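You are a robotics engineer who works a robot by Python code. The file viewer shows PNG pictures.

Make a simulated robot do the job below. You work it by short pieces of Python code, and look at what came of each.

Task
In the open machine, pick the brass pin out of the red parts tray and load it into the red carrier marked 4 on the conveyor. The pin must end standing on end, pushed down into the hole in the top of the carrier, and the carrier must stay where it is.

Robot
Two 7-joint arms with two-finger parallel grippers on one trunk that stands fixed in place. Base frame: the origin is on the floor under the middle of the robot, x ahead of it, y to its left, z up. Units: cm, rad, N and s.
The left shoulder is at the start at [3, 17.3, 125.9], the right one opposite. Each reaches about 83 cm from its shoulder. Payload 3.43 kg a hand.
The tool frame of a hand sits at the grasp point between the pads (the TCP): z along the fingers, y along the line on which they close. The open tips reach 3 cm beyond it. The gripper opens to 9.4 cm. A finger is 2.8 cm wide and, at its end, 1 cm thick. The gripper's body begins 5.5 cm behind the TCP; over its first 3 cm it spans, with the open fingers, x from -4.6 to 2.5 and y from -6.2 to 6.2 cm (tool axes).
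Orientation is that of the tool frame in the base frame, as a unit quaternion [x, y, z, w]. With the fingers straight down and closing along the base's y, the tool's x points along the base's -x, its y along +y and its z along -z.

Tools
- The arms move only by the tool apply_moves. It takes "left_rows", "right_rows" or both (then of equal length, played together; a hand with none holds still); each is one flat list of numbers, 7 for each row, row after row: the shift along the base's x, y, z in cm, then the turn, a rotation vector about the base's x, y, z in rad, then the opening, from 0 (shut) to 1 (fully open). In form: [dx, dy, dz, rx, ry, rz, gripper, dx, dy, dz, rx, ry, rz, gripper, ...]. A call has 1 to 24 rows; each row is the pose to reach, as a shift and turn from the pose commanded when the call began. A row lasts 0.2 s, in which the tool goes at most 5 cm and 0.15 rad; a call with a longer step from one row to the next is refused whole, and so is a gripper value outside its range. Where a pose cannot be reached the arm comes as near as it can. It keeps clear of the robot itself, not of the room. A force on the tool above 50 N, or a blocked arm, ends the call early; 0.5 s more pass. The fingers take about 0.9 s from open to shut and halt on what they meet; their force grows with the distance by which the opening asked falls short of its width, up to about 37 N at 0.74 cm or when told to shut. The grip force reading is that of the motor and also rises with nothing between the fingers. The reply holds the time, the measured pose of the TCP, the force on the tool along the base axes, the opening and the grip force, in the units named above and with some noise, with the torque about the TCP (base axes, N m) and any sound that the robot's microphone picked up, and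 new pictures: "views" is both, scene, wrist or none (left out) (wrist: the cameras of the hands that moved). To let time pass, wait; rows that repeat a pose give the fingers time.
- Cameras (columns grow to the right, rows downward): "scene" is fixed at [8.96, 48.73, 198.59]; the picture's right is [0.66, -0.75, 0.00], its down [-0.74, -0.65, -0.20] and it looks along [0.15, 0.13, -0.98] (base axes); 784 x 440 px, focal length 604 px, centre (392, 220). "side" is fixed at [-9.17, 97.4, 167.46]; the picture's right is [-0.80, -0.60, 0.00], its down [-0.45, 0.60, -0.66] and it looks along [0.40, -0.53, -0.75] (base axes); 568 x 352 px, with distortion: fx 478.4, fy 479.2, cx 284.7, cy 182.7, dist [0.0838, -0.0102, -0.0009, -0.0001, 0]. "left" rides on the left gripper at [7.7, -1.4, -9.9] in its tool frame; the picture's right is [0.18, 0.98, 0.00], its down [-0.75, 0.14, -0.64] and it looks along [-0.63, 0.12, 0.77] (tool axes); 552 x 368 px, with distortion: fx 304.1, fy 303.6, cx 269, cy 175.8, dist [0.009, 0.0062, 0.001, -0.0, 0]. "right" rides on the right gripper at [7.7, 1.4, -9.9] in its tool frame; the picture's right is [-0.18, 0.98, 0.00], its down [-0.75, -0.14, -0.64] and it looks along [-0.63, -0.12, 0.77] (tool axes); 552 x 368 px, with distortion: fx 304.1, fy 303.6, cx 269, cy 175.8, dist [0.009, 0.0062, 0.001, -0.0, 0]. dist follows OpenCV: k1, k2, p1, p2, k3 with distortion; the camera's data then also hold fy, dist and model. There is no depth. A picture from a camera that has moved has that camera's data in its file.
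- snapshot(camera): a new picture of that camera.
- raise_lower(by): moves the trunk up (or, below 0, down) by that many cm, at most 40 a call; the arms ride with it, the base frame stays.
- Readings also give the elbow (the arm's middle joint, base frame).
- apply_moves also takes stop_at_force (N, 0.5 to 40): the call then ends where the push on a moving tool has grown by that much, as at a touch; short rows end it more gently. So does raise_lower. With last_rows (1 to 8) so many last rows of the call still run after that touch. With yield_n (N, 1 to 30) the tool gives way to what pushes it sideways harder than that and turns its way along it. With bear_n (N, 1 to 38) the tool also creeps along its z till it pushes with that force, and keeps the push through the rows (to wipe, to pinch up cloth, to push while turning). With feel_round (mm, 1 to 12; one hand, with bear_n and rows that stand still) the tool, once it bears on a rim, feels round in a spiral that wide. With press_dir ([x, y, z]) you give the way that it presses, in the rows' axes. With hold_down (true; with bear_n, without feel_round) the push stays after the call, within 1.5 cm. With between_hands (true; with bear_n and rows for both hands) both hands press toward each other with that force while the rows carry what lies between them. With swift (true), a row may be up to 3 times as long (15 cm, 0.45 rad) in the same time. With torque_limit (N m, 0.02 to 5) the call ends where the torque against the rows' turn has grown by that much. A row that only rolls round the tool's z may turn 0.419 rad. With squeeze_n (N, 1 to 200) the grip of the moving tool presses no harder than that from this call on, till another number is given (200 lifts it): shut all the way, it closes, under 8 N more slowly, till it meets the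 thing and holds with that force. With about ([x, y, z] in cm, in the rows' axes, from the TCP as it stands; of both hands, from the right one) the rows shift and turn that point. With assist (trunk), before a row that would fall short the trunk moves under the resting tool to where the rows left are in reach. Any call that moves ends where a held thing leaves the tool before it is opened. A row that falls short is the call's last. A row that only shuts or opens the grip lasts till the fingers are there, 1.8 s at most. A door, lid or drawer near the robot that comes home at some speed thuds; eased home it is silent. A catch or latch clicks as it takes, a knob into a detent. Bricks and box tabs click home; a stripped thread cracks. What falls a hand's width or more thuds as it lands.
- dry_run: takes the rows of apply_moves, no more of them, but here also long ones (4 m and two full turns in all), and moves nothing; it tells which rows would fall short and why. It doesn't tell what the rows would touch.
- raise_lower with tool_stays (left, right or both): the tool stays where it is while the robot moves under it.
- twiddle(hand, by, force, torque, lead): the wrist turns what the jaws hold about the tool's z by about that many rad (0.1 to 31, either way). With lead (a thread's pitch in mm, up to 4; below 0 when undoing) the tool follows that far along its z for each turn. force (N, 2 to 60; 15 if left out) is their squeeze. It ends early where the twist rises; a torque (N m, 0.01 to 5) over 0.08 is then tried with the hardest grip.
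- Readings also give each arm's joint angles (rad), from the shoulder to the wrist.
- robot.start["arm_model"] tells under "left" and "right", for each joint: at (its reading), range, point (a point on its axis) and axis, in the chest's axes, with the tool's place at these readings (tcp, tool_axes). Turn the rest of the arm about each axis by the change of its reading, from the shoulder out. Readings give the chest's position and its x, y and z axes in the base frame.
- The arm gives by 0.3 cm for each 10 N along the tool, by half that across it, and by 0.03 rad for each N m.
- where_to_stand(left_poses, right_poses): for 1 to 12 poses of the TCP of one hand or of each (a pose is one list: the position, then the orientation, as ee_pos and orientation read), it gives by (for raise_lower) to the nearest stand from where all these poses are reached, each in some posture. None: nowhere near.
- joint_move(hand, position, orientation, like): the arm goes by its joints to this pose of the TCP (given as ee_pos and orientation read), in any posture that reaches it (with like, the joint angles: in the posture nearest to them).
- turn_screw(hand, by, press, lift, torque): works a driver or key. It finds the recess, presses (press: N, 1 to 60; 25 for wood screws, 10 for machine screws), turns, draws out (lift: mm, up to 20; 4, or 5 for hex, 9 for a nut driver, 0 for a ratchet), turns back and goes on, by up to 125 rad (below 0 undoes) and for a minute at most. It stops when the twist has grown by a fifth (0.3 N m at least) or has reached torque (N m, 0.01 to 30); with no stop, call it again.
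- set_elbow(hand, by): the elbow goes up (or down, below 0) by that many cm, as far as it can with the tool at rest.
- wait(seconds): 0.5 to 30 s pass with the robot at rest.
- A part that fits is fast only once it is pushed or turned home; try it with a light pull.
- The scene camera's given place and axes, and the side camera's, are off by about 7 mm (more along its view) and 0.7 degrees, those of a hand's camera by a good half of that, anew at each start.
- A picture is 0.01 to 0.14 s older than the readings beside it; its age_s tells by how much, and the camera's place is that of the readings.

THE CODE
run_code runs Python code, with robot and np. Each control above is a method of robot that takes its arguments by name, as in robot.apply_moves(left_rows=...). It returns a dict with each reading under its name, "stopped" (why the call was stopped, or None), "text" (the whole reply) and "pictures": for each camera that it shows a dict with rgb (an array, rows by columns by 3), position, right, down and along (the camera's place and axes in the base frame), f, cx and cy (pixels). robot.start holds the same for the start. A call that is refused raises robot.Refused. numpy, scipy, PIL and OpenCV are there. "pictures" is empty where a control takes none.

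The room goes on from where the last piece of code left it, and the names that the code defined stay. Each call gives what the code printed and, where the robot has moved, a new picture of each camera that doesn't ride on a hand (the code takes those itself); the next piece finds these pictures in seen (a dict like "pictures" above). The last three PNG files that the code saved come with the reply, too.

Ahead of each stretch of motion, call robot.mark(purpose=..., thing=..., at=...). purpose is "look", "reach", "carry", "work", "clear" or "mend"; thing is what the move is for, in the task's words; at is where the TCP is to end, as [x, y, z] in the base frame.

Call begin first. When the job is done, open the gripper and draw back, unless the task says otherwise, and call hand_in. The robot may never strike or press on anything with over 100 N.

Request:
begin()

```text
The code runs in /workdir/runs/start0.
t: 0.0
left_ee_pos: [14.79, 52.68, 129.94]
left_orientation: [0.0, 1.0, -0.001, 0.0]
left_force: [-0.1, 0.6, -0.2]
left_torque: [-0.03, 0.01, 0.04]
left_finger_gap: 9.39
left_grip_force: 0.1
left_joint angles: [0.883, -0.192, -0.199, 1.782, -0.209, 1.241, -1.047]
left_elbow: [0.73, 26.6, 157.25]
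right_ee_pos: [35.95, 5.05, 131.44]
right_orientation: [0.001, 1.0, 0.0, 0.0]
right_force: [0.5, 0.5, -0.1]
right_torque: [0.03, -0.03, 0.02]
right_finger_gap: 9.4
right_grip_force: 0.1
right_joint angles: [-0.731, 0.431, 0.007, 1.639, -0.267, 1.321, 0.836]
right_elbow: [15.5, -16.36, 155.9]
trunk travel left (down, up): [-37.6, 3.4]
chest position: [-0.12, 0.07, 125.85]
chest axes: [[1.0, 0.0, 0.0], [0.0, 1.0, 0.0], [0.0, 0.0, 1.0]]
at 0 s; pictures: scene, side
```

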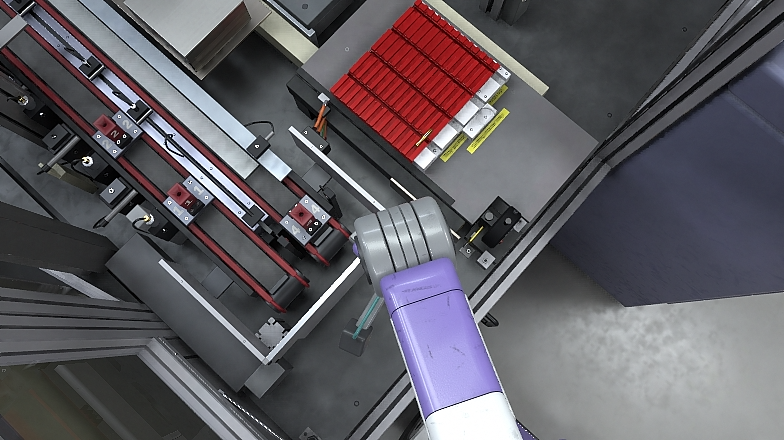

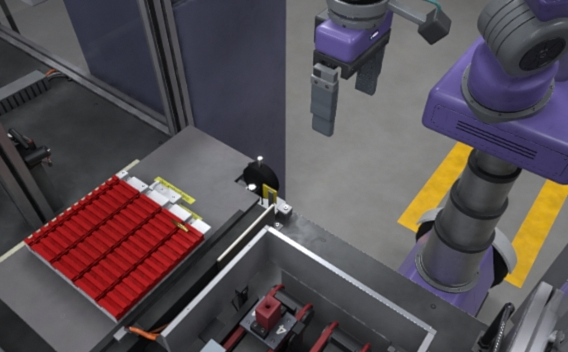

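```python
from PIL import Image
import cv2
print(robot.start.keys())
P={}
for c in ['scene','side','left','right']:
    r=robot.snapshot(camera=c)
    P[c]=r['pictures'][c]
    print(c,{k:v for k,v in P[c].items() if k!='rgb'})
def crop(p,box,s,name):
    im=Image.fromarray(p['rgb']).crop(box)
    im.resize((im.width*s,im.height*s),Image.BICUBIC).save(name)
crop(P['scene'],(260,90,520,290),5,'a.png')
crop(P['left'],(0,0,552,368),2,'b.png')
crop(P['right'],(0,0,552,368),2,'c.png')
print(robot.start['arm_model'])
```

```text
dict_keys(['stopped', 'text', 't', 'left_ee_pos', 'left_orientation', 'left_force', 'left_torque', 'left_finger_gap', 'left_grip_force', 'left_joint angles', 'left_elbow', 'right_ee_pos', 'right_orientation', 'right_force', 'right_torque', 'right_finger_gap', 'right_grip_force', 'right_joint angles', 'right_elbow', 'trunk travel left (down, up)', 'chest position', 'chest axes', 'pictures', 'arm_model'])
scene {'position': array([  8.96,  48.73, 198.59]), 'right': array([ 0.66  , -0.7513,  0.    ]), 'down': array([-0.7368, -0.6473, -0.1955]), 'along': array([ 0.1469,  0.129 , -0.9807]), 'f': 604.4, 'cx': 392.0, 'cy': 220.0, 'age_s': 0.083}
side {'position': array([ -9.17,  97.4 , 167.46]), 'right': array([-0.8017, -0.5978,  0.    ]), 'down': array([-0.4471,  0.5996, -0.6637]), 'along': array([ 0.3968, -0.5321, -0.748 ]), 'f': 478.4, 'cx': 284.7, 'cy': 182.7, 'fy': 479.2, 'dist': array([ 0.0838, -0.0102, -0.0009, -0.0001,  0.    ]), 'model': 'radial', 'age_s': 0.104}
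left {'position': array([  7.05,  51.19, 140.11]), 'right': array([-1.847e-01,  9.828e-01,  8.000e-04]), 'down': array([0.7539, 0.1412, 0.6416]), 'along': array([ 0.6305,  0.1192, -0.767 ]), 'f': 304.1, 'cx': 269.0, 'cy': 175.8, 'fy': 303.6, 'dist': array([ 0.009 ,  0.0062,  0.001 , -0.    ,  0.    ]), 'model': 'radial', 'age_s': 0.035}
right {'position': array([ 28.3 ,   6.52, 141.31]), 'right': array([ 1.834e-01,  9.830e-01, -9.000e-04]), 'down': array([ 0.754 , -0.1401,  0.6417]), 'along': array([ 0.6308, -0.1184, -0.7669]), 'f': 304.1, 'cx': 269.0, 'cy': 175.8, 'fy': 303.6, 'dist': array([ 0.009 ,  0.0062,  0.001 , -0.    ,  0.    ]), 'model': 'radial', 'age_s': 0.032}
{'left': {'at': [0.88383, -0.19129, -0.19914, 1.78216, -0.21014, 1.24041, -1.04807], 'range': [[-2.25147, 2.25147], [-1.46608, 2.05949], [-2.56563, 2.56563], [0.03491, 2.56563], [-2.86234, 2.86234], [-2.00713, 2.00713], [-3.00197, 3.00197]], 'point': [[3.0, 11.92, -14.85], [3.0, 17.34, 0.0], [1.83, 19.26, 9.41], [0.74, 26.87, 30.92], [5.16, 36.02, 31.11], [14.72, 52.6, 24.55], [14.72, 52.61, 17.55]], 'axis': [[0.0, 0.3429, 0.9394], [-0.7732, 0.5957, -0.2175], [0.1205, -0.1986, -0.9727], [-0.8811, 0.4299, -0.197], [-0.4724, -0.8195, 0.3245], [-0.8663, 0.4995, 0.0002], [0.0002, -0.0001, 1.0]], 'slides': [False, False, False, False, False, False, False], 'tcp': [14.71, 52.61, 4.05], 'tool_axes': [[-1.0, 0.0003, 0.0002], [0.0003, 1.0, 0.0001], [-0.0002, 0.0001, -1.0]]}, 'right': {'at': [-0.73094, 0.43057, 0.00698, 1.63886, -0.26773, 1.32174, 0.83689], 'range': [[-2.25147, 2.25147], [-1.46608, 2.05949], [-2.56563, 2.56563], [0.03491, 2.56563], [-2.86234, 2.86234], [-2.00713, 2.00713], [-3.00197, 3.00197]], 'point': [[3.0, -11.92, -14.85], [3.0, -17.34, 0.0], [6.01, -17.83, 9.18], [15.4, -16.4, 29.96], [22.85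, -9.55, 30.93], [35.99, 5.01, 25.94], [35.99, 5.01, 18.94]], 'axis': [[0.0, 0.3429, -0.9394], [-0.6676, 0.6994, 0.2553], [0.3108, -0.0498, 0.9492], [-0.6723, 0.6944, 0.2566], [0.6492, 0.7196, -0.2464], [-0.7424, 0.6699, 0.0001], [-0.0001, 0.0001, -1.0]], 'slides': [False, False, False, False, False, False, False], 'tcp': [35.99, 5.01, 5.44], 'tool_axes': [[-1.0, 0.0001, 0.0001], [0.0001, 1.0, 0.0001], [-0.0001, 0.0001, -1.0]]}}
at 0 s; pictures: a.png, b.png, c.png
```

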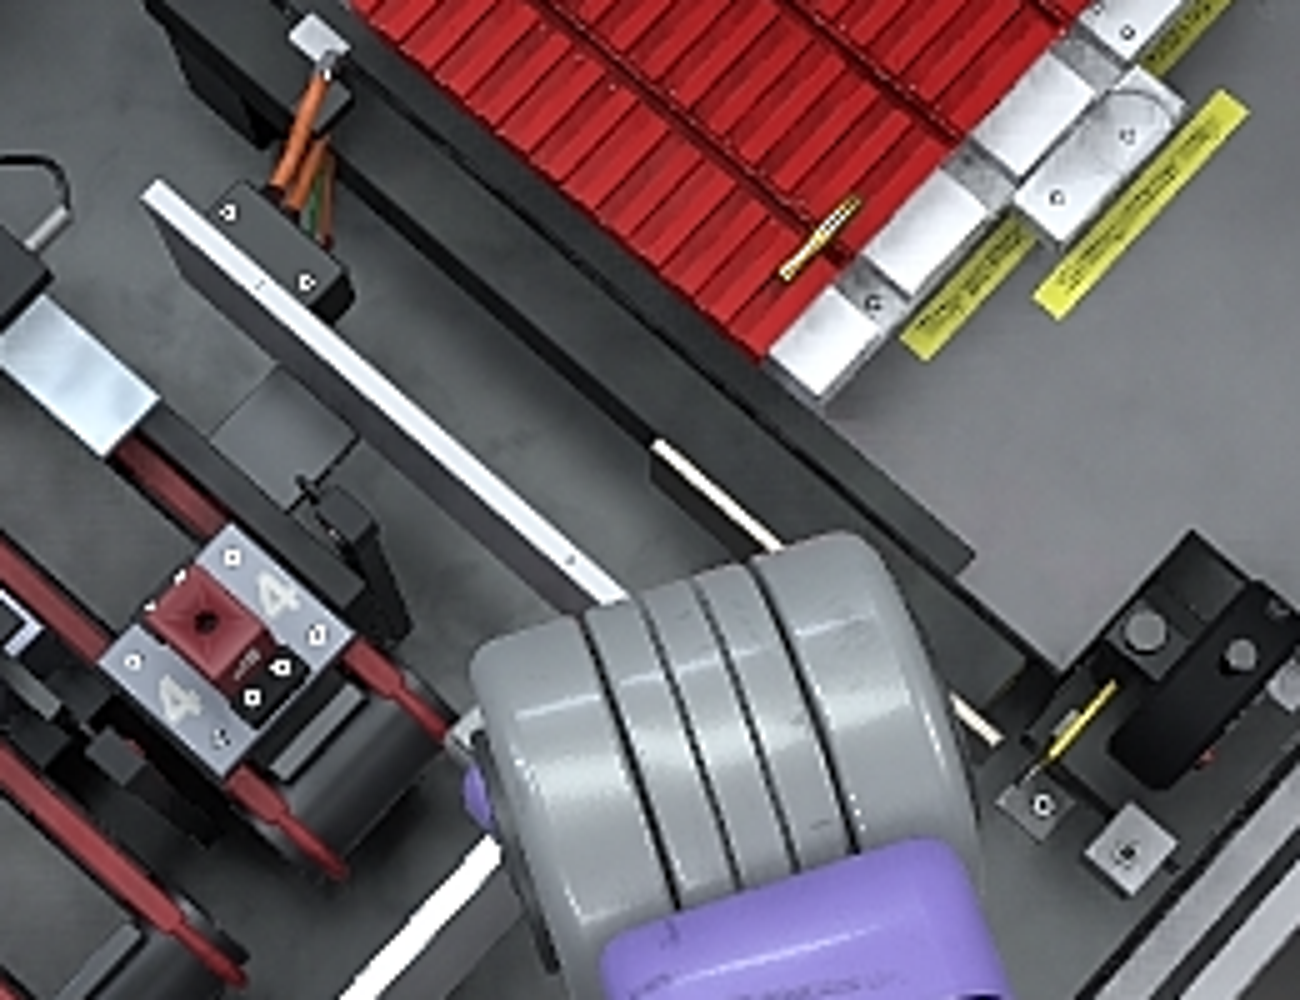

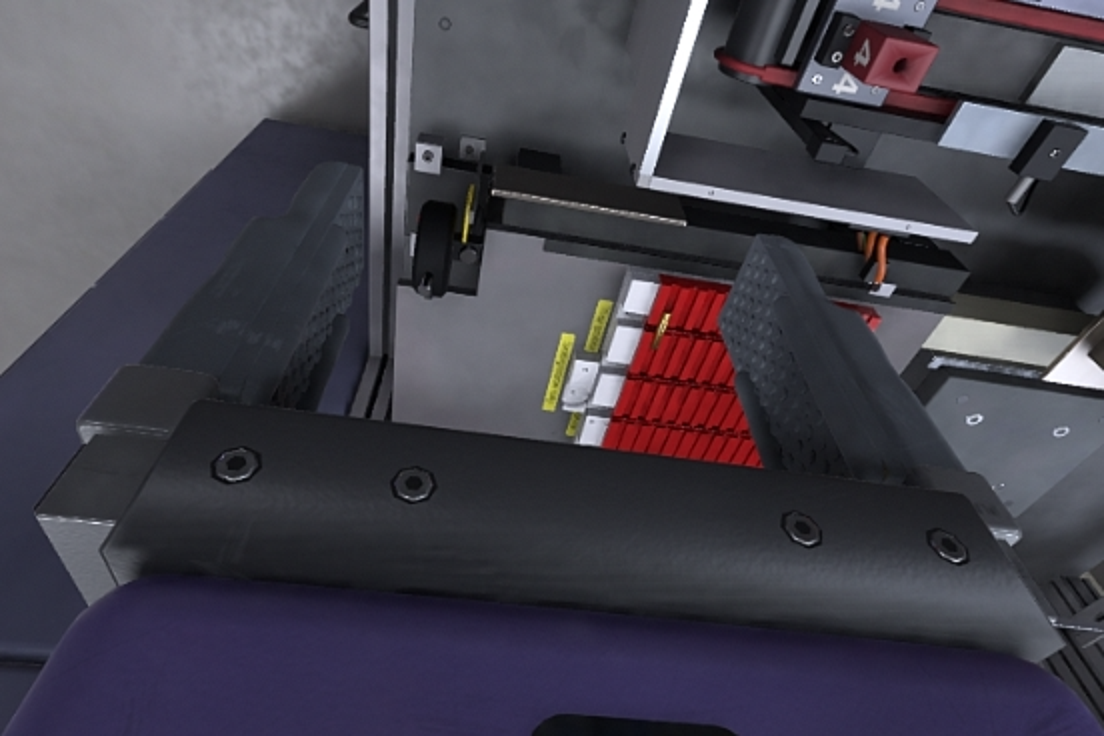

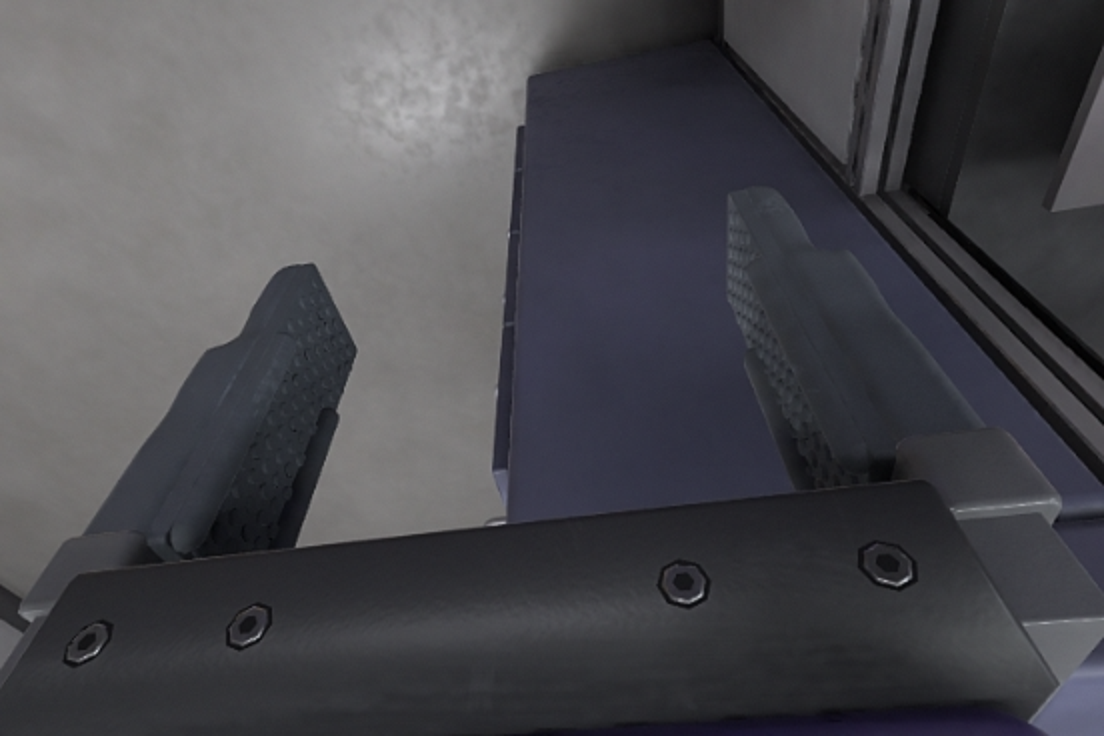

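```python
def cropg(p,box,s,grid=10):
    from PIL import ImageDraw
    im=Image.fromarray(p['rgb']).crop(box)
    im=im.resize((im.width*s,im.height*s),Image.BICUBIC)
    d=ImageDraw.Draw(im)
    for x in range((box[0]//grid+1)*grid,box[2],grid):
        X=(x-box[0]+.5)*s; d.line([(X,0),(X,8)],fill=(0,255,0)); d.text((X+2,8),str(x),fill=(0,255,0))
    for y in range((box[1]//grid+1)*grid,box[3],grid):
        Y=(y-box[1]+.5)*s; d.line([(0,Y),(8,Y)],fill=(0,255,0)); d.text((10,Y-4),str(y),fill=(0,255,0))
    return im
def side_by(ims,name):
    W=sum(i.width for i in ims);H=max(i.height for i in ims)
    o=Image.new('RGB',(W,H));x=0
    for i in ims:o.paste(i,(x,0));x+=i.width
    o.save(name)
side_by([cropg(P['scene'],(400,115,450,165),12),cropg(P['scene'],(278,190,338,250),10)],'a.png')
side_by([cropg(P['side'],(160,200,210,250),12),cropg(P['side'],(240,285,300,345),10)],'b.png')
side_by([cropg(P['left'],(305,135,355,185),12),cropg(P['left'],(400,0,480,70),9)],'c.png')
```

```text
at 0 s; pictures: a.png, b.png, c.png
```

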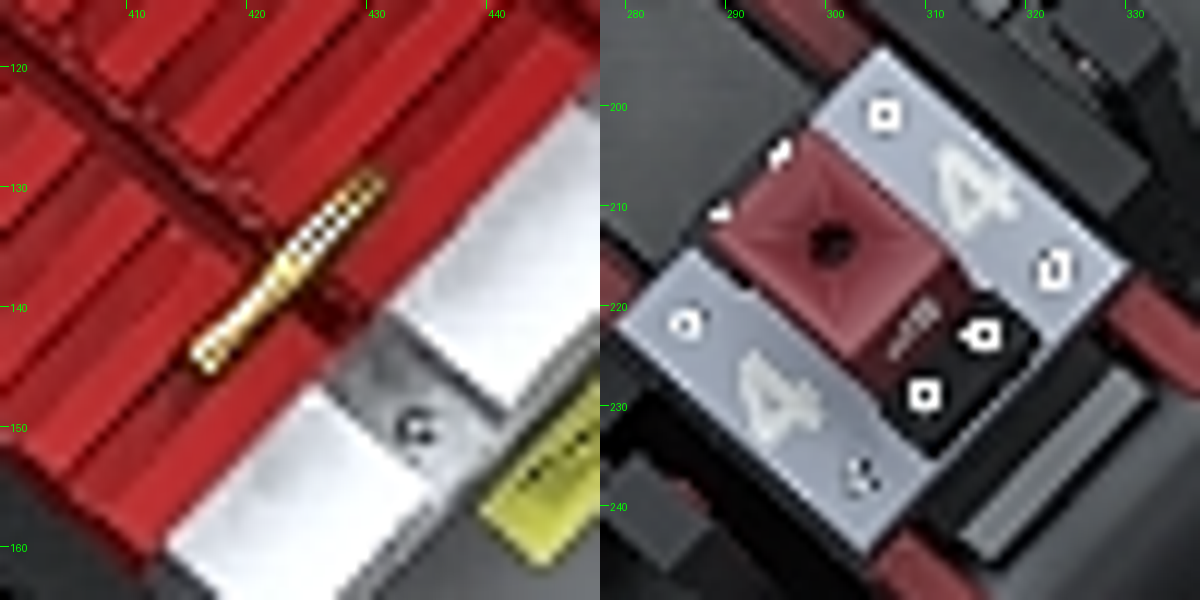

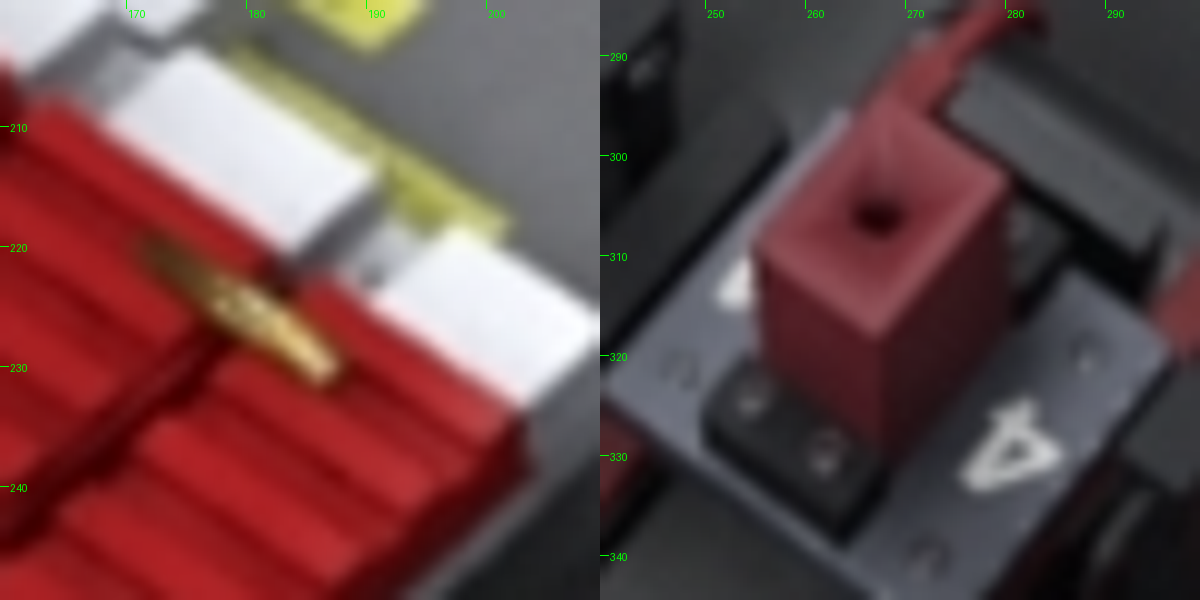

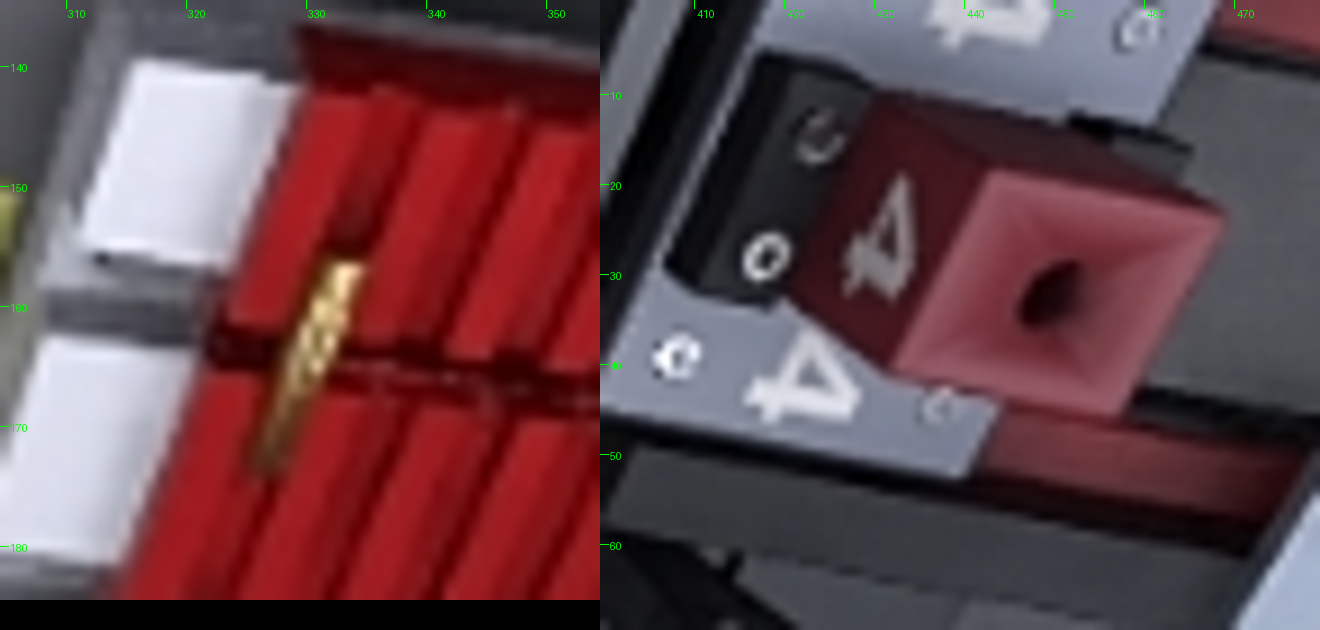

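```python
def Kof(p):
    return np.array([[p['f'],0,p['cx']],[0,p.get('fy',p['f']),p['cy']],[0,0,1.]]), np.array(p.get('dist',np.zeros(5)),float)
def ray(p,uv):
    K,D=Kof(p)
    n=cv2.undistortPoints(np.array([[uv]],float),K,D)[0,0]
    d=n[0]*p['right']+n[1]*p['down']+p['along']
    return np.array(p['position'],float),d/np.linalg.norm(d)
def proj(p,X):
    K,D=Kof(p)
    R=np.array([p['right'],p['down'],p['along']])
    Xc=(np.atleast_2d(X)-p['position'])@R.T
    return cv2.projectPoints(Xc,np.zeros(3),np.zeros(3),K,D)[0][:,0].squeeze()
def tri(obs):
    A=np.zeros((3,3));b=np.zeros(3)
    rs=[ray(p,uv) for p,uv in obs]
    for o,d in rs:
        M=np.eye(3)-np.outer(d,d);A+=M;b+=M@o
    X=np.linalg.solve(A,b)
    return X.round(2),[round(float(np.linalg.norm(np.cross(X-o,d))),2) for o,d in rs]
def atz(p,uv,z):
    o,d=ray(p,uv);return o+d*(z-o[2])/d[2]
pts={'pinA':[(416,144.8),(187,230.3),(333,156.3)],
'pinB':[(431,129.3),(171.5,220),(326.2,174)],
'hole':[(300.5,213.7),(267.2,306),(449.3,32.3)],
'c1':[(298.5,202.3),(254.8,309),(457.3,45.6)],
'c2':[(312,215.3),(268,294.2),(432,41)],
'c3':[(302,225.5),(280.3,302),(443.2,18.2)],
'c4':[(288,212.7),(267,317.8),(469,23.2)],
'w1':[(413.3,159.7),(203,233.2),(329.5,142)],
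'w2':[(431.7,140),(184,220.5),(321.5,163.6)],
'w3':[(441.7,148.5),(191,214.3),(308.5,162.5)],
'pl1':[(305.8,194),(240,323),(440,52.7)],
}
for k,v in pts.items():
    o=list(zip([P['scene'],P['side'],P['left']],v))
    print(k,tri(o),tri(o[:2])[0],tri(o[1:])[0],tri([o[0],o[2]])[0])
crop(P['scene'],(0,0,784,440),2,'a.png')
crop(P['side'],(0,0,568,352),3,'b.png')
```

```text
pinA (array([35.94, 67.56, 97.55]), [0.96, 0.83, 0.42]) [36.27 67.34 97.13] [34.86 67.52 98.37] [37.44 68.5  95.14]
pinB (array([39.88, 67.53, 97.55]), [0.91, 0.84, 0.44]) [40.27 67.26 96.95] [38.7  67.54 98.44] [41.25 68.29 95.73]
hole (array([ 13.21,  72.77, 103.46]), [1.08, 0.7, 0.44]) [ 13.5   72.69 103.12] [ 12.6   72.65 103.75] [ 13.69  73.58 101.91]
c1 (array([ 14.32,  74.28, 103.67]), [1.11, 0.73, 0.47]) [ 14.64  74.17 103.21] [ 13.66  74.17 104.01] [ 14.82  75.03 102.38]
c2 (array([ 14.29,  71.24, 103.55]), [1.01, 0.73, 0.37]) [ 14.55  71.12 103.12] [ 13.68  71.16 103.88] [ 14.81  71.96 102.14]
c3 (array([ 11.98,  71.22, 103.67]), [1.05, 0.68, 0.42]) [ 12.24  71.14 103.39] [ 11.39  71.1  103.94] [ 12.42  71.98 102.1 ]
c4 (array([ 12.  ,  74.29, 103.66]), [1.08, 0.66, 0.47]) [ 12.28  74.24 103.42] [ 11.4   74.14 103.91] [ 12.42  75.11 102.17]
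w1 (array([33.54, 66.19, 97.12]), [1.11, 0.92, 0.48]) [33.89 65.94 96.71] [32.38 66.16 98.03] [35.31 67.29 93.94]
w2 (array([38.37, 66.17, 97.03]), [1.16, 0.95, 0.58]) [38.79 65.86 96.57] [36.96 66.17 98.1 ] [40.32 67.27 93.94]
w3 (array([38.72, 63.99, 96.47]), [0.95, 0.89, 0.45]) [39.08 63.7  95.91] [37.47 64.07 97.47] [40.27 64.74 94.21]
pl1 (array([16.46, 75.63, 98.84]), [1.17, 0.78, 0.49]) [16.81 75.52 98.31] [15.74 75.5  99.27] [17.08 76.57 97.09]
at 0 s; pictures: a.png, b.png
```

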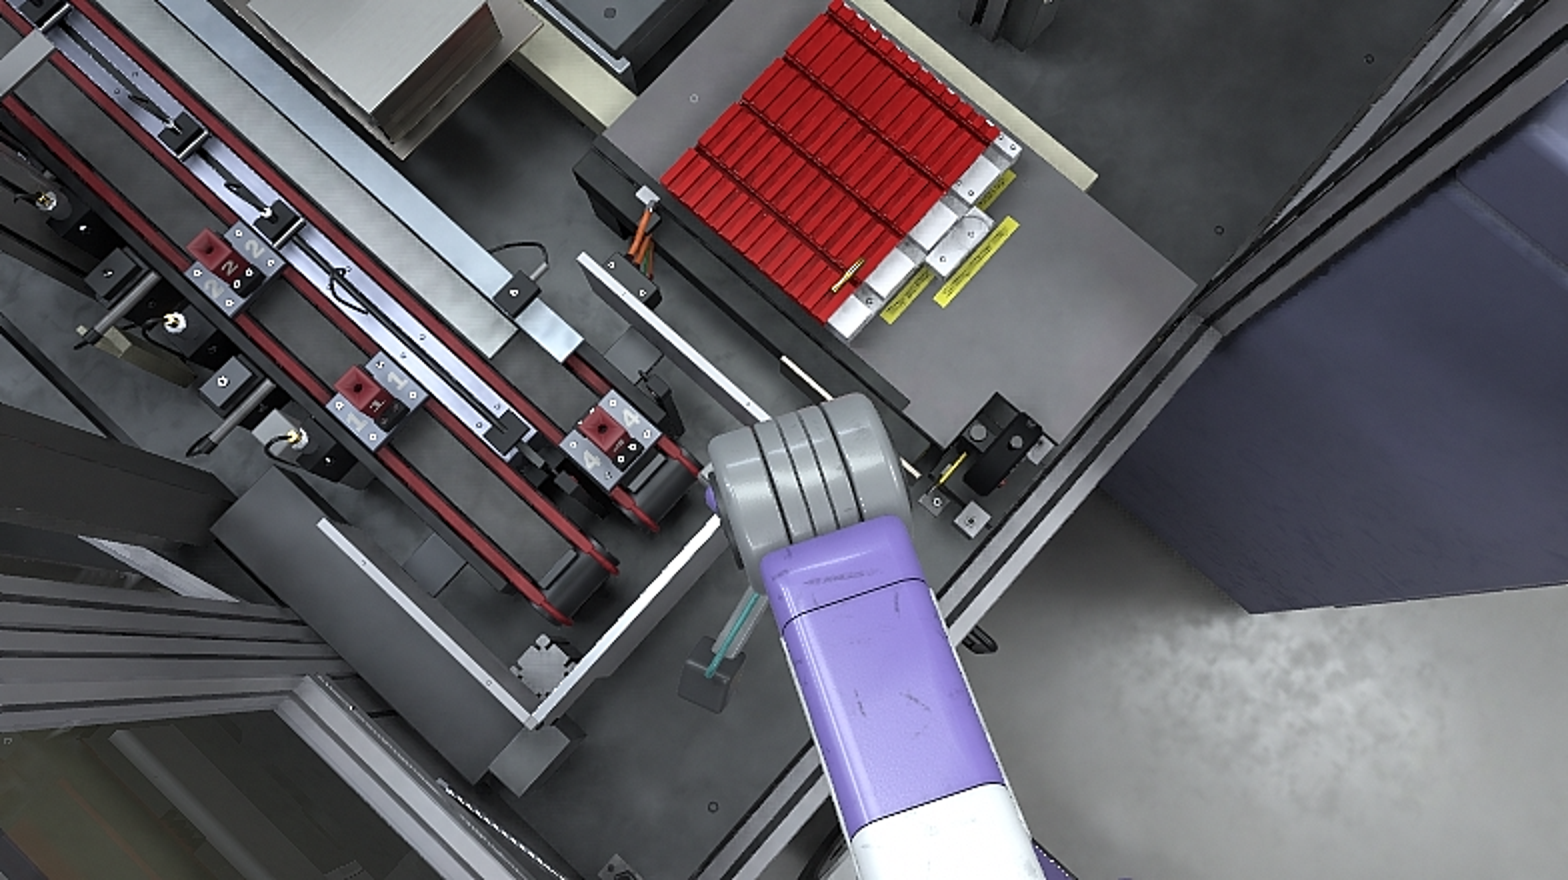

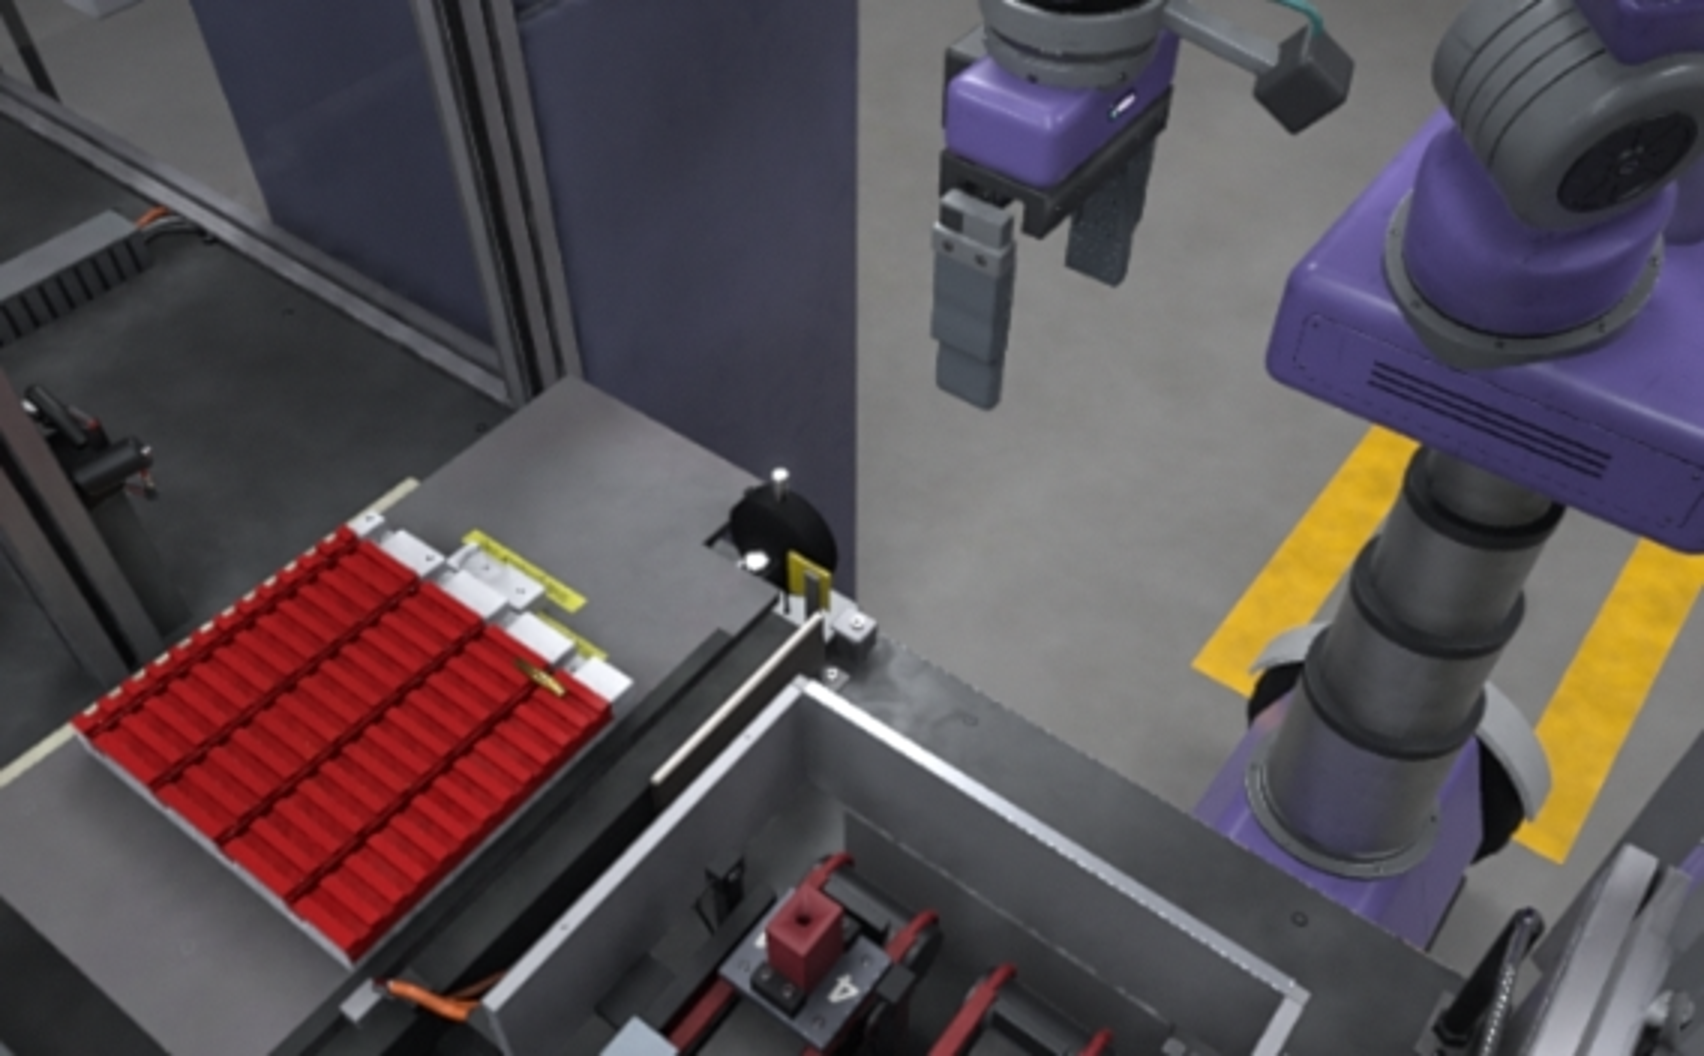

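```python
side_by([cropg(P['scene'],(140,110,400,400),4,20)],'a.png')
side_by([cropg(P['side'],(130,140,460,352),4,20)],'b.png')
side_by([cropg(P['left'],(190,0,552,230),4,20)],'c.png')
```

```text
at 0 s; pictures: a.png, b.png, c.png
```

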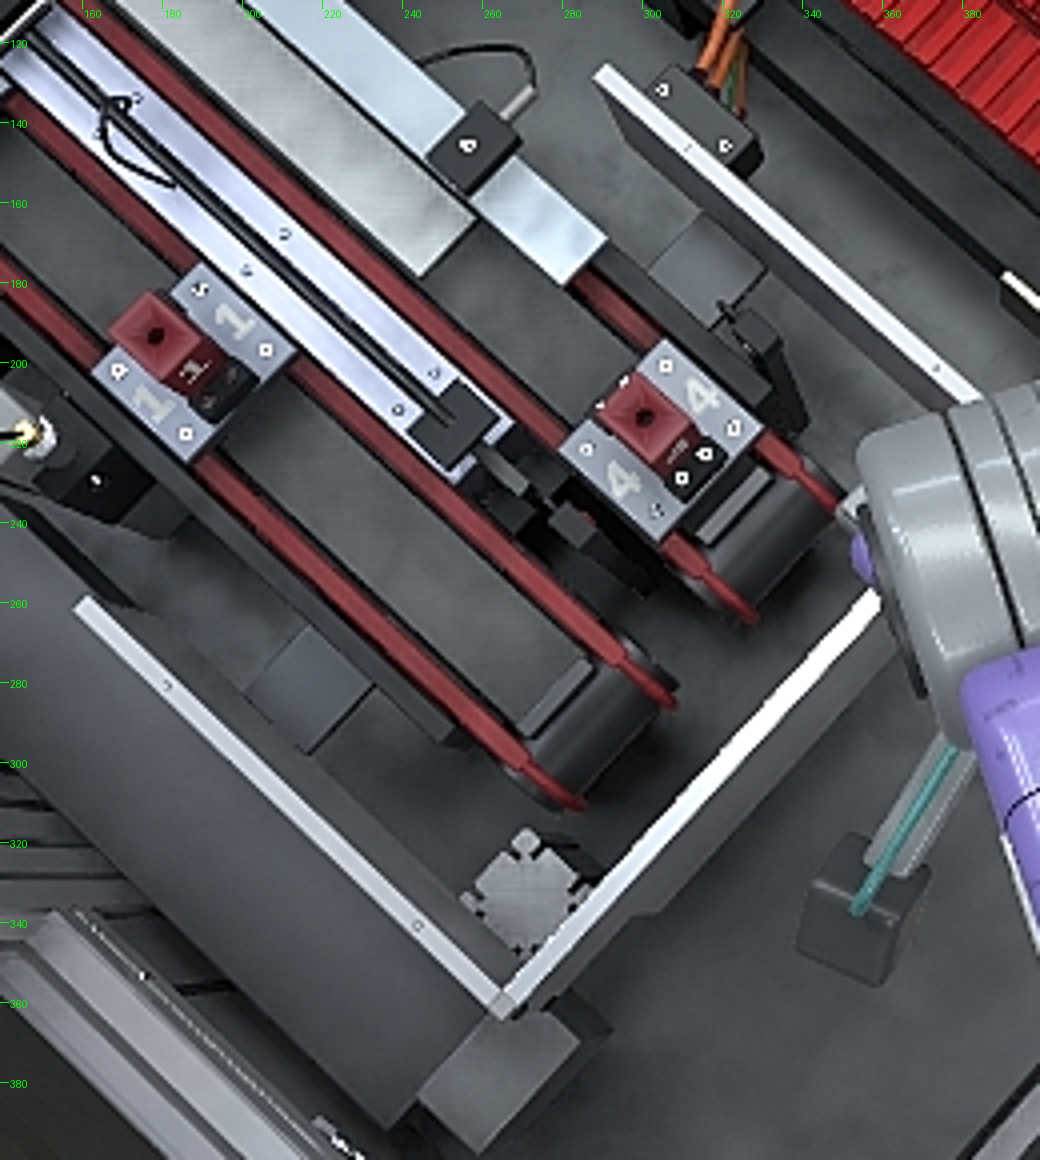

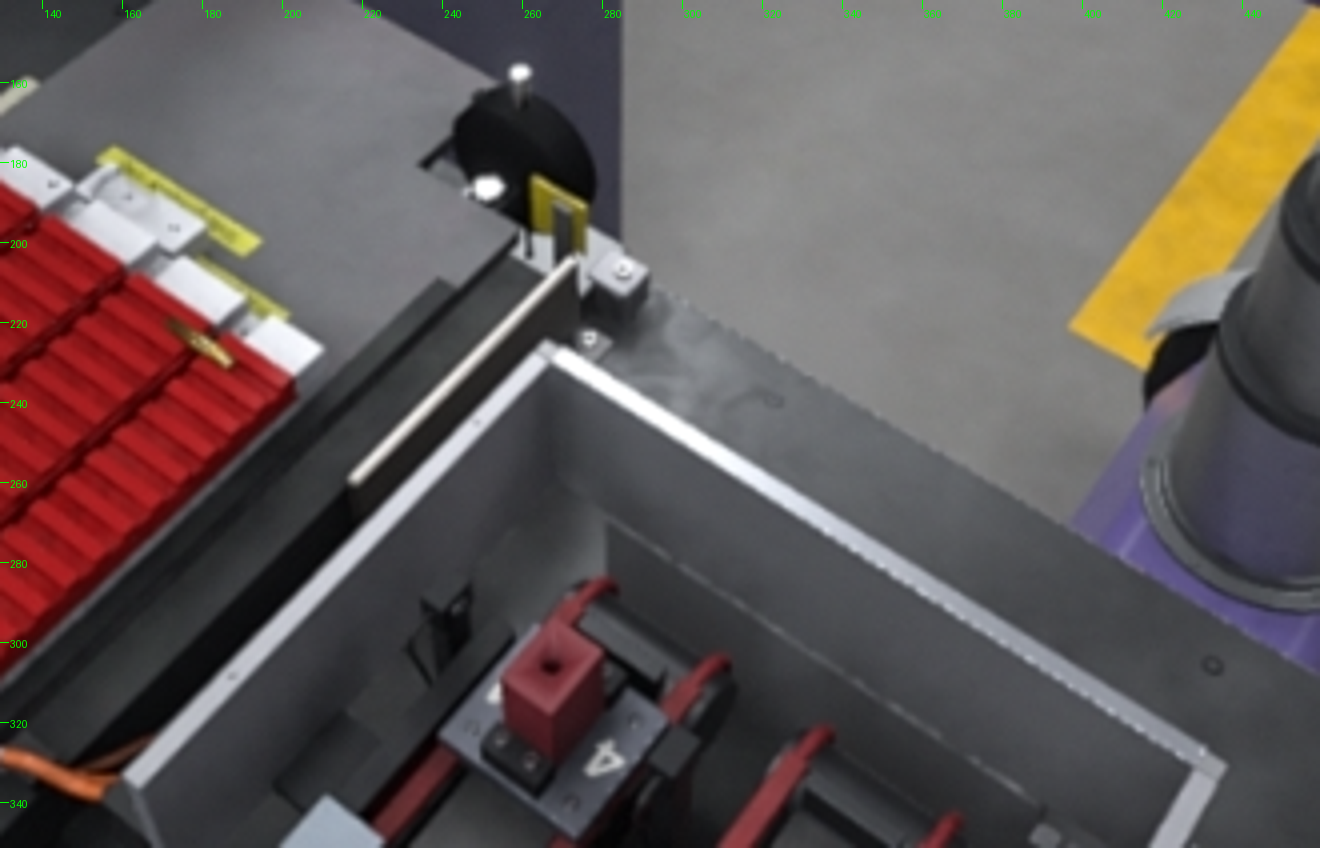

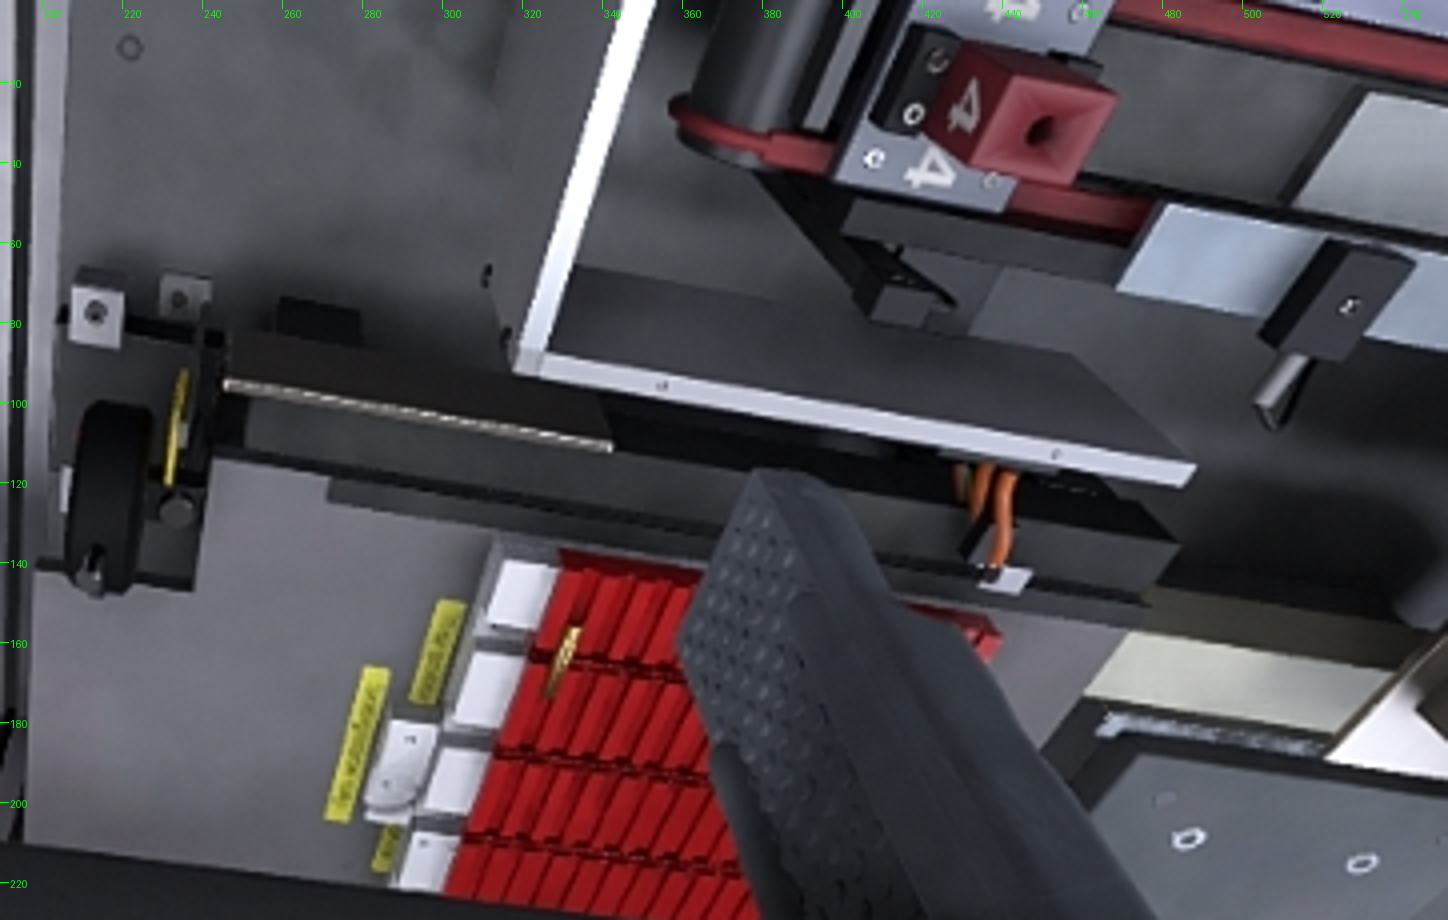

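```python
from scipy.spatial.transform import Rotation as Rot
from scipy.optimize import least_squares
def S(x,y): return (140+x/4-.5,110+y/4-.5)
def D_(x,y): return (130+x/4-.5,140+y/4-.5)
def L(x,y): return (190+x/4-.5,y/4-.5)
pts.update({
'ws1':[S(687,147),D_(233,677),L(1056,454)],
'ws2':[S(936,368),D_(477,423),L(662,385)],
'wend':[S(601,71),D_(131,781),L(1190,476)],
'wcor':[None,D_(547,351),L(530,362)],
'wcor2':[S(503,1003),D_(1209,766),None],
'pend':[S(1004,276),D_(354,480),L(611,446)],
'sens':[S(468,146),None,L(1350,305)],
'sA':[S(665,366),D_(472,728),L(992,180)],
'sB':[S(733,428),None,L(874,158)],
'sC':[S(586,449),D_(571,801),L(1079,12)],
'sD':[S(657,511),D_(635,720),None],
'sE':[S(706,454),None,L(913,114)],
'sF':[S(682,478),None,L(938,61)],
'blk1':[(260+1128/5-.5,90+851/5-.5),D_(623,269),L(96,312)],
'blk2':[(260+1043/5-.5,90+804/5-.5),D_(589,339),L(179,299)],
'lab1':[(260+1057/5-.5,90+198/5-.5),D_(174,228),L(411,739)],
'lab2':[(260+1128/5-.5,90+134/5-.5),D_(128,196),L(387,784)],
})
cams=['scene','side','left']
def adj(p,e):
    q=dict(p);R=np.array([p['right'],p['down'],p['along']]).T
    R2=R@Rot.from_rotvec(e[3:]).as_matrix()
    q['position']=p['position']+R@e[:3];q['right'],q['down'],q['along']=R2.T
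    return q
names=list(pts)
X0=np.array([tri([(P[c],uv) for c,uv in zip(cams,pts[k]) if uv])[0] for k in names])
sig={'scene':[.5,.5,.9,.009,.009,.009],'side':[.5,.5,.9,.009,.009,.009],'left':[.25,.25,.45,.005,.005,.005]}
def res(v):
    r=[];Q={}
    for i,c in enumerate(cams):
        e=v[6*i:6*i+6];Q[c]=adj(P[c],e);r+=list(e/sig[c])
    X=v[18:].reshape(-1,3)
    for k,x in zip(names,X):
        for c,uv in zip(cams,pts[k]):
            if uv: r+=list((proj(Q[c],x)-uv)/.5)
    g=dict(zip(names,X))
    for a in ['ws2','wend','wcor','wcor2']: r.append((g[a][2]-g['ws1'][2])/.03)
    return np.array(r)
s=least_squares(res,np.r_[np.zeros(18),X0.ravel()],loss='soft_l1')
print(s.x[:18].reshape(3,6).round(3),np.std(s.fun))
for k,x in zip(names,s.x[18:].reshape(-1,3)):print(k,x.round(2))
E0={c:s.x[6*i:6*i+6] for i,c in enumerate(cams)}
```

```text
[[-0.005 -0.083 -0.1   -0.013 -0.005 -0.011]
 [-0.031 -0.291 -0.062  0.003 -0.004 -0.005]
 [ 0.026 -0.071  0.055 -0.002 -0.008  0.002]] 0.4476564182857526
pinA [35.36 67.28 98.21]
pinB [39.26 67.28 98.2 ]
hole [ 12.92  72.37 103.85]
c1 [ 14.    73.88 104.06]
c2 [ 14.    70.86 103.98]
c3 [ 11.7   70.82 104.08]
c4 [ 11.72  73.87 104.  ]
w1 [32.99 65.91 97.79]
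w2 [37.75 65.9  97.71]
w3 [38.1  63.76 97.19]
pl1 [16.11 75.22 99.27]
ws1 [ 22.36  79.23 102.72]
ws2 [ 22.36  65.29 102.72]
wend [ 22.35  84.16 102.73]
wcor [ 22.37  60.81 102.72]
wcor2 [ -7.5   60.78 102.72]
pend [28.52 67.14 94.92]
sens [ 16.45  86.54 101.24]
sA [15.26 74.37 99.32]
sB [15.28 70.41 99.25]
sC [10.5  74.34 99.33]
sD [10.56 70.38 99.27]
sE [ 13.6   70.14 100.97]
sF [ 12.2   70.24 100.78]
blk1 [30.22 45.05 86.71]
blk2 [29.88 48.55 84.42]
lab1 [44.47 62.35 96.35]
lab2 [48.14 62.03 95.83]
at 0 s; pictures: none, as the robot has not moved
```

```python
def Rm(q): return Rot.from_quat(q).as_matrix()
def Rpick(a):
    s,c=np.sin(a),np.cos(a);return np.array([[c,0,s],[0,-1,0],[s,0,-c]]).T
a=np.radians(45)
Rp=Rpick(a)
def Rins(yaw): return Rot.from_euler('z',yaw,degrees=True).as_matrix()@Rot.from_euler('y',90,degrees=True).as_matrix()@Rp
cmd={'p':np.array(robot.start['left_ee_pos'],float),'R':Rm([0,1,0,0])}
ax=-np.array([np.sin(a/2),0,-np.cos(a/2)])
print((Rot.from_rotvec(ax*np.pi).as_matrix()@cmd['R']-Rp).round(3))
def ease(n,ramp=3):
    v=np.minimum(1,np.minimum(np.arange(1,n+1),np.arange(n,0,-1))/ramp);return np.cumsum(v)/v.sum()
tgt=np.array([31.5,67.0,109.5])
u=ease(24)
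rows=np.array([np.r_[(tgt-cmd['p'])*t,ax*np.pi*t,1-(1-.3)*t] for t in u])
print(np.diff(u).max()*np.pi)
print(robot.dry_run(left_rows=rows.ravel().tolist())['text'])
M=robot.start['arm_model']['left']
def fk(q,chest=np.array([0,0,125.9])):
    R=np.eye(3);t=np.zeros(3);ps=[]
    for i in range(7):
        p=np.array(M['point'][i]);Ri=Rot.from_rotvec(np.array(M['axis'][i])*(q[i]-M['at'][i])).as_matrix()
        ps.append(R@p+t+chest)
        t=R@(p-Ri@p)+t;R=R@Ri
    return R@np.array(M['tcp'])+t+chest,R@np.array(M['tool_axes']).T,np.array(ps)
def ik(p,R,q0):
    def f(q):
        pp,RR,_=fk(q);return np.r_[pp-p,30*Rot.from_matrix(RR@R.T).as_rotvec(),.3*(q-q0)]
    s=least_squares(f,q0,bounds=np.array(M['range']).T);return s.x,np.abs(s.fun[:6]).max()
q=np.array(M['at'])
for r in rows:
    q,e=ik(cmd['p']+r[:3],Rot.from_rotvec(r[3:6]).as_matrix()@cmd['R'],q)
print(q.round(2),e,fk(q)[2][3].round(1))
qg,e=ik(np.array([35,67.3,101]),Rp,q);print(qg.round(2),e,fk(qg)[2][3:].round(1))
for yaw in [0,-30,-60,-90]:
    R2=Rins(yaw);p2=np.array([12.9,72.4,105.6])-R2@np.array([-1.1,0,2.7])
    rv=Rot.from_matrix(R2@Rp.T).as_rotvec();q=qg.copy();m=9
    for t in np.linspace(0,1,20):
        q,e=ik(np.array([35,67.3,101])*(1-t)+p2*t+[0,0,10*np.sin(np.pi*t)],Rot.from_rotvec(rv*t).as_matrix()@Rp,q);m=min(m,abs(q[5]))
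    print(yaw,p2.round(1),q.round(2),round(e,3),round(m,2),fk(q)[2][3].round(1))
```

```text
[[-0. -0.  0.]
 [-0.  0. -0.]
 [ 0. -0.  0.]]
0.14279966607226355
every row is in reach
[ 1.05  0.61 -0.35  1.42  1.18  0.95  1.04] 0.00010991702827284241 [ 12.5  43.7 142.3]
[ 1.07  0.84 -0.29  1.28  1.27  0.87  0.98] 0.0008657628342234602 [[ 14.8  45.9 135.7]
 [ 17.4  54.4 130.8]
 [ 20.5  67.3 115.5]
 [ 25.4  67.3 110.5]]
0 [ 15.6  72.4 106.7] [ 0.85  1.2  -1.1   0.57  0.15  1.54  1.91] 0.002 0.87 [ 20.8  44.4 126.8]
-30 [ 15.2  71.1 106.7] [ 0.46  1.04 -1.2   1.35  0.01  0.78  1.6 ] 0.0 0.78 [ 27.   37.2 135. ]
-60 [ 14.2  70.1 106.7] [ 0.32  0.91 -1.24  1.79  0.01  0.13  1.17] 0.001 0.13 [ 26.8  34.5 139.7]
-90 [ 12.9  69.7 106.7] [ 0.7   0.51 -0.76  2.    0.03 -0.35  0.36] 0.001 0.05 [ 15.3  39.2 146.5]
at 0 s; pictures: scene, side
```

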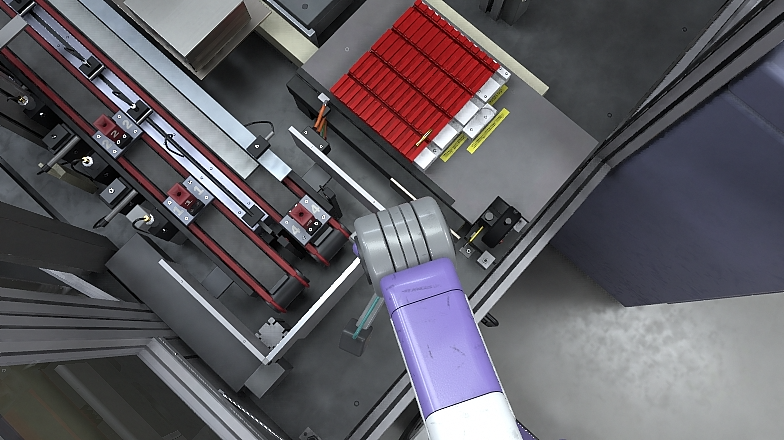

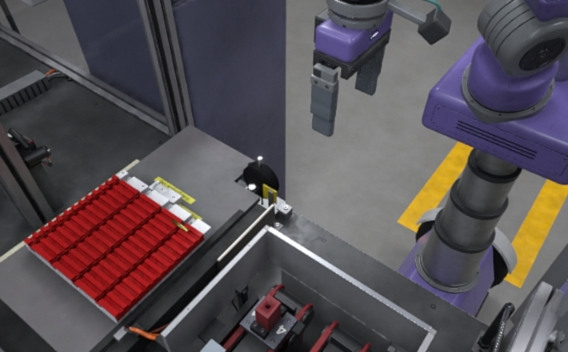

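```python
robot.mark(purpose="reach",thing="brass pin",at=[35.0,67.3,101.0])
LOG=[]
def show(r):
    print(r['text'])
    LOG.append(r)
r=robot.apply_moves(left_rows=rows.ravel().tolist(),views='wrist')
cmd={'p':tgt.copy(),'R':Rp.copy(),'g':.3}
show(r)
L1=robot.snapshot(camera='left')['pictures']['left']
crop(L1,(0,0,552,368),2,'a.png')
print(proj(L1,np.array([[35.36,67.28,98.2],[39.26,67.28,98.2]])))
```

```text
t: 5.4
left_ee_pos: [31.43, 66.87, 109.54]
left_orientation: [0.925, 0.002, 0.381, -0.001]
left_force: [0.0, -0.7, -0.4]
left_torque: [0.02, 0.04, -0.01]
left_finger_gap: 2.8
left_grip_force: 0.1
left_joint angles: [1.04, 0.613, -0.37, 1.435, 1.194, 0.951, 1.038]
left_elbow: [12.47, 43.33, 142.33]
right_ee_pos: [35.95, 5.07, 131.44]
right_orientation: [0.001, 1.0, 0.0, 0.0]
right_force: [0.2, -0.1, -0.2]
right_torque: [0.0, 0.0, -0.02]
right_finger_gap: 9.4
right_grip_force: 0.0
right_joint angles: [-0.731, 0.431, 0.007, 1.639, -0.267, 1.321, 0.836]
right_elbow: [15.5, -16.36, 155.9]
left joints allow a turn about the tool's z of: [5.411, -1.92]
trunk travel left (down, up): [-37.6, 3.4]
chest position: [-0.12, 0.08, 125.85]
chest axes: [[1.0, 0.0, 0.0], [0.0, 1.0, -0.0001], [0.0, 0.0001, 1.0]]
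[[251.71105867 133.89185601]
 [258.45921082  87.13802118]]
at 5 s; pictures: scene, side, a.png
```

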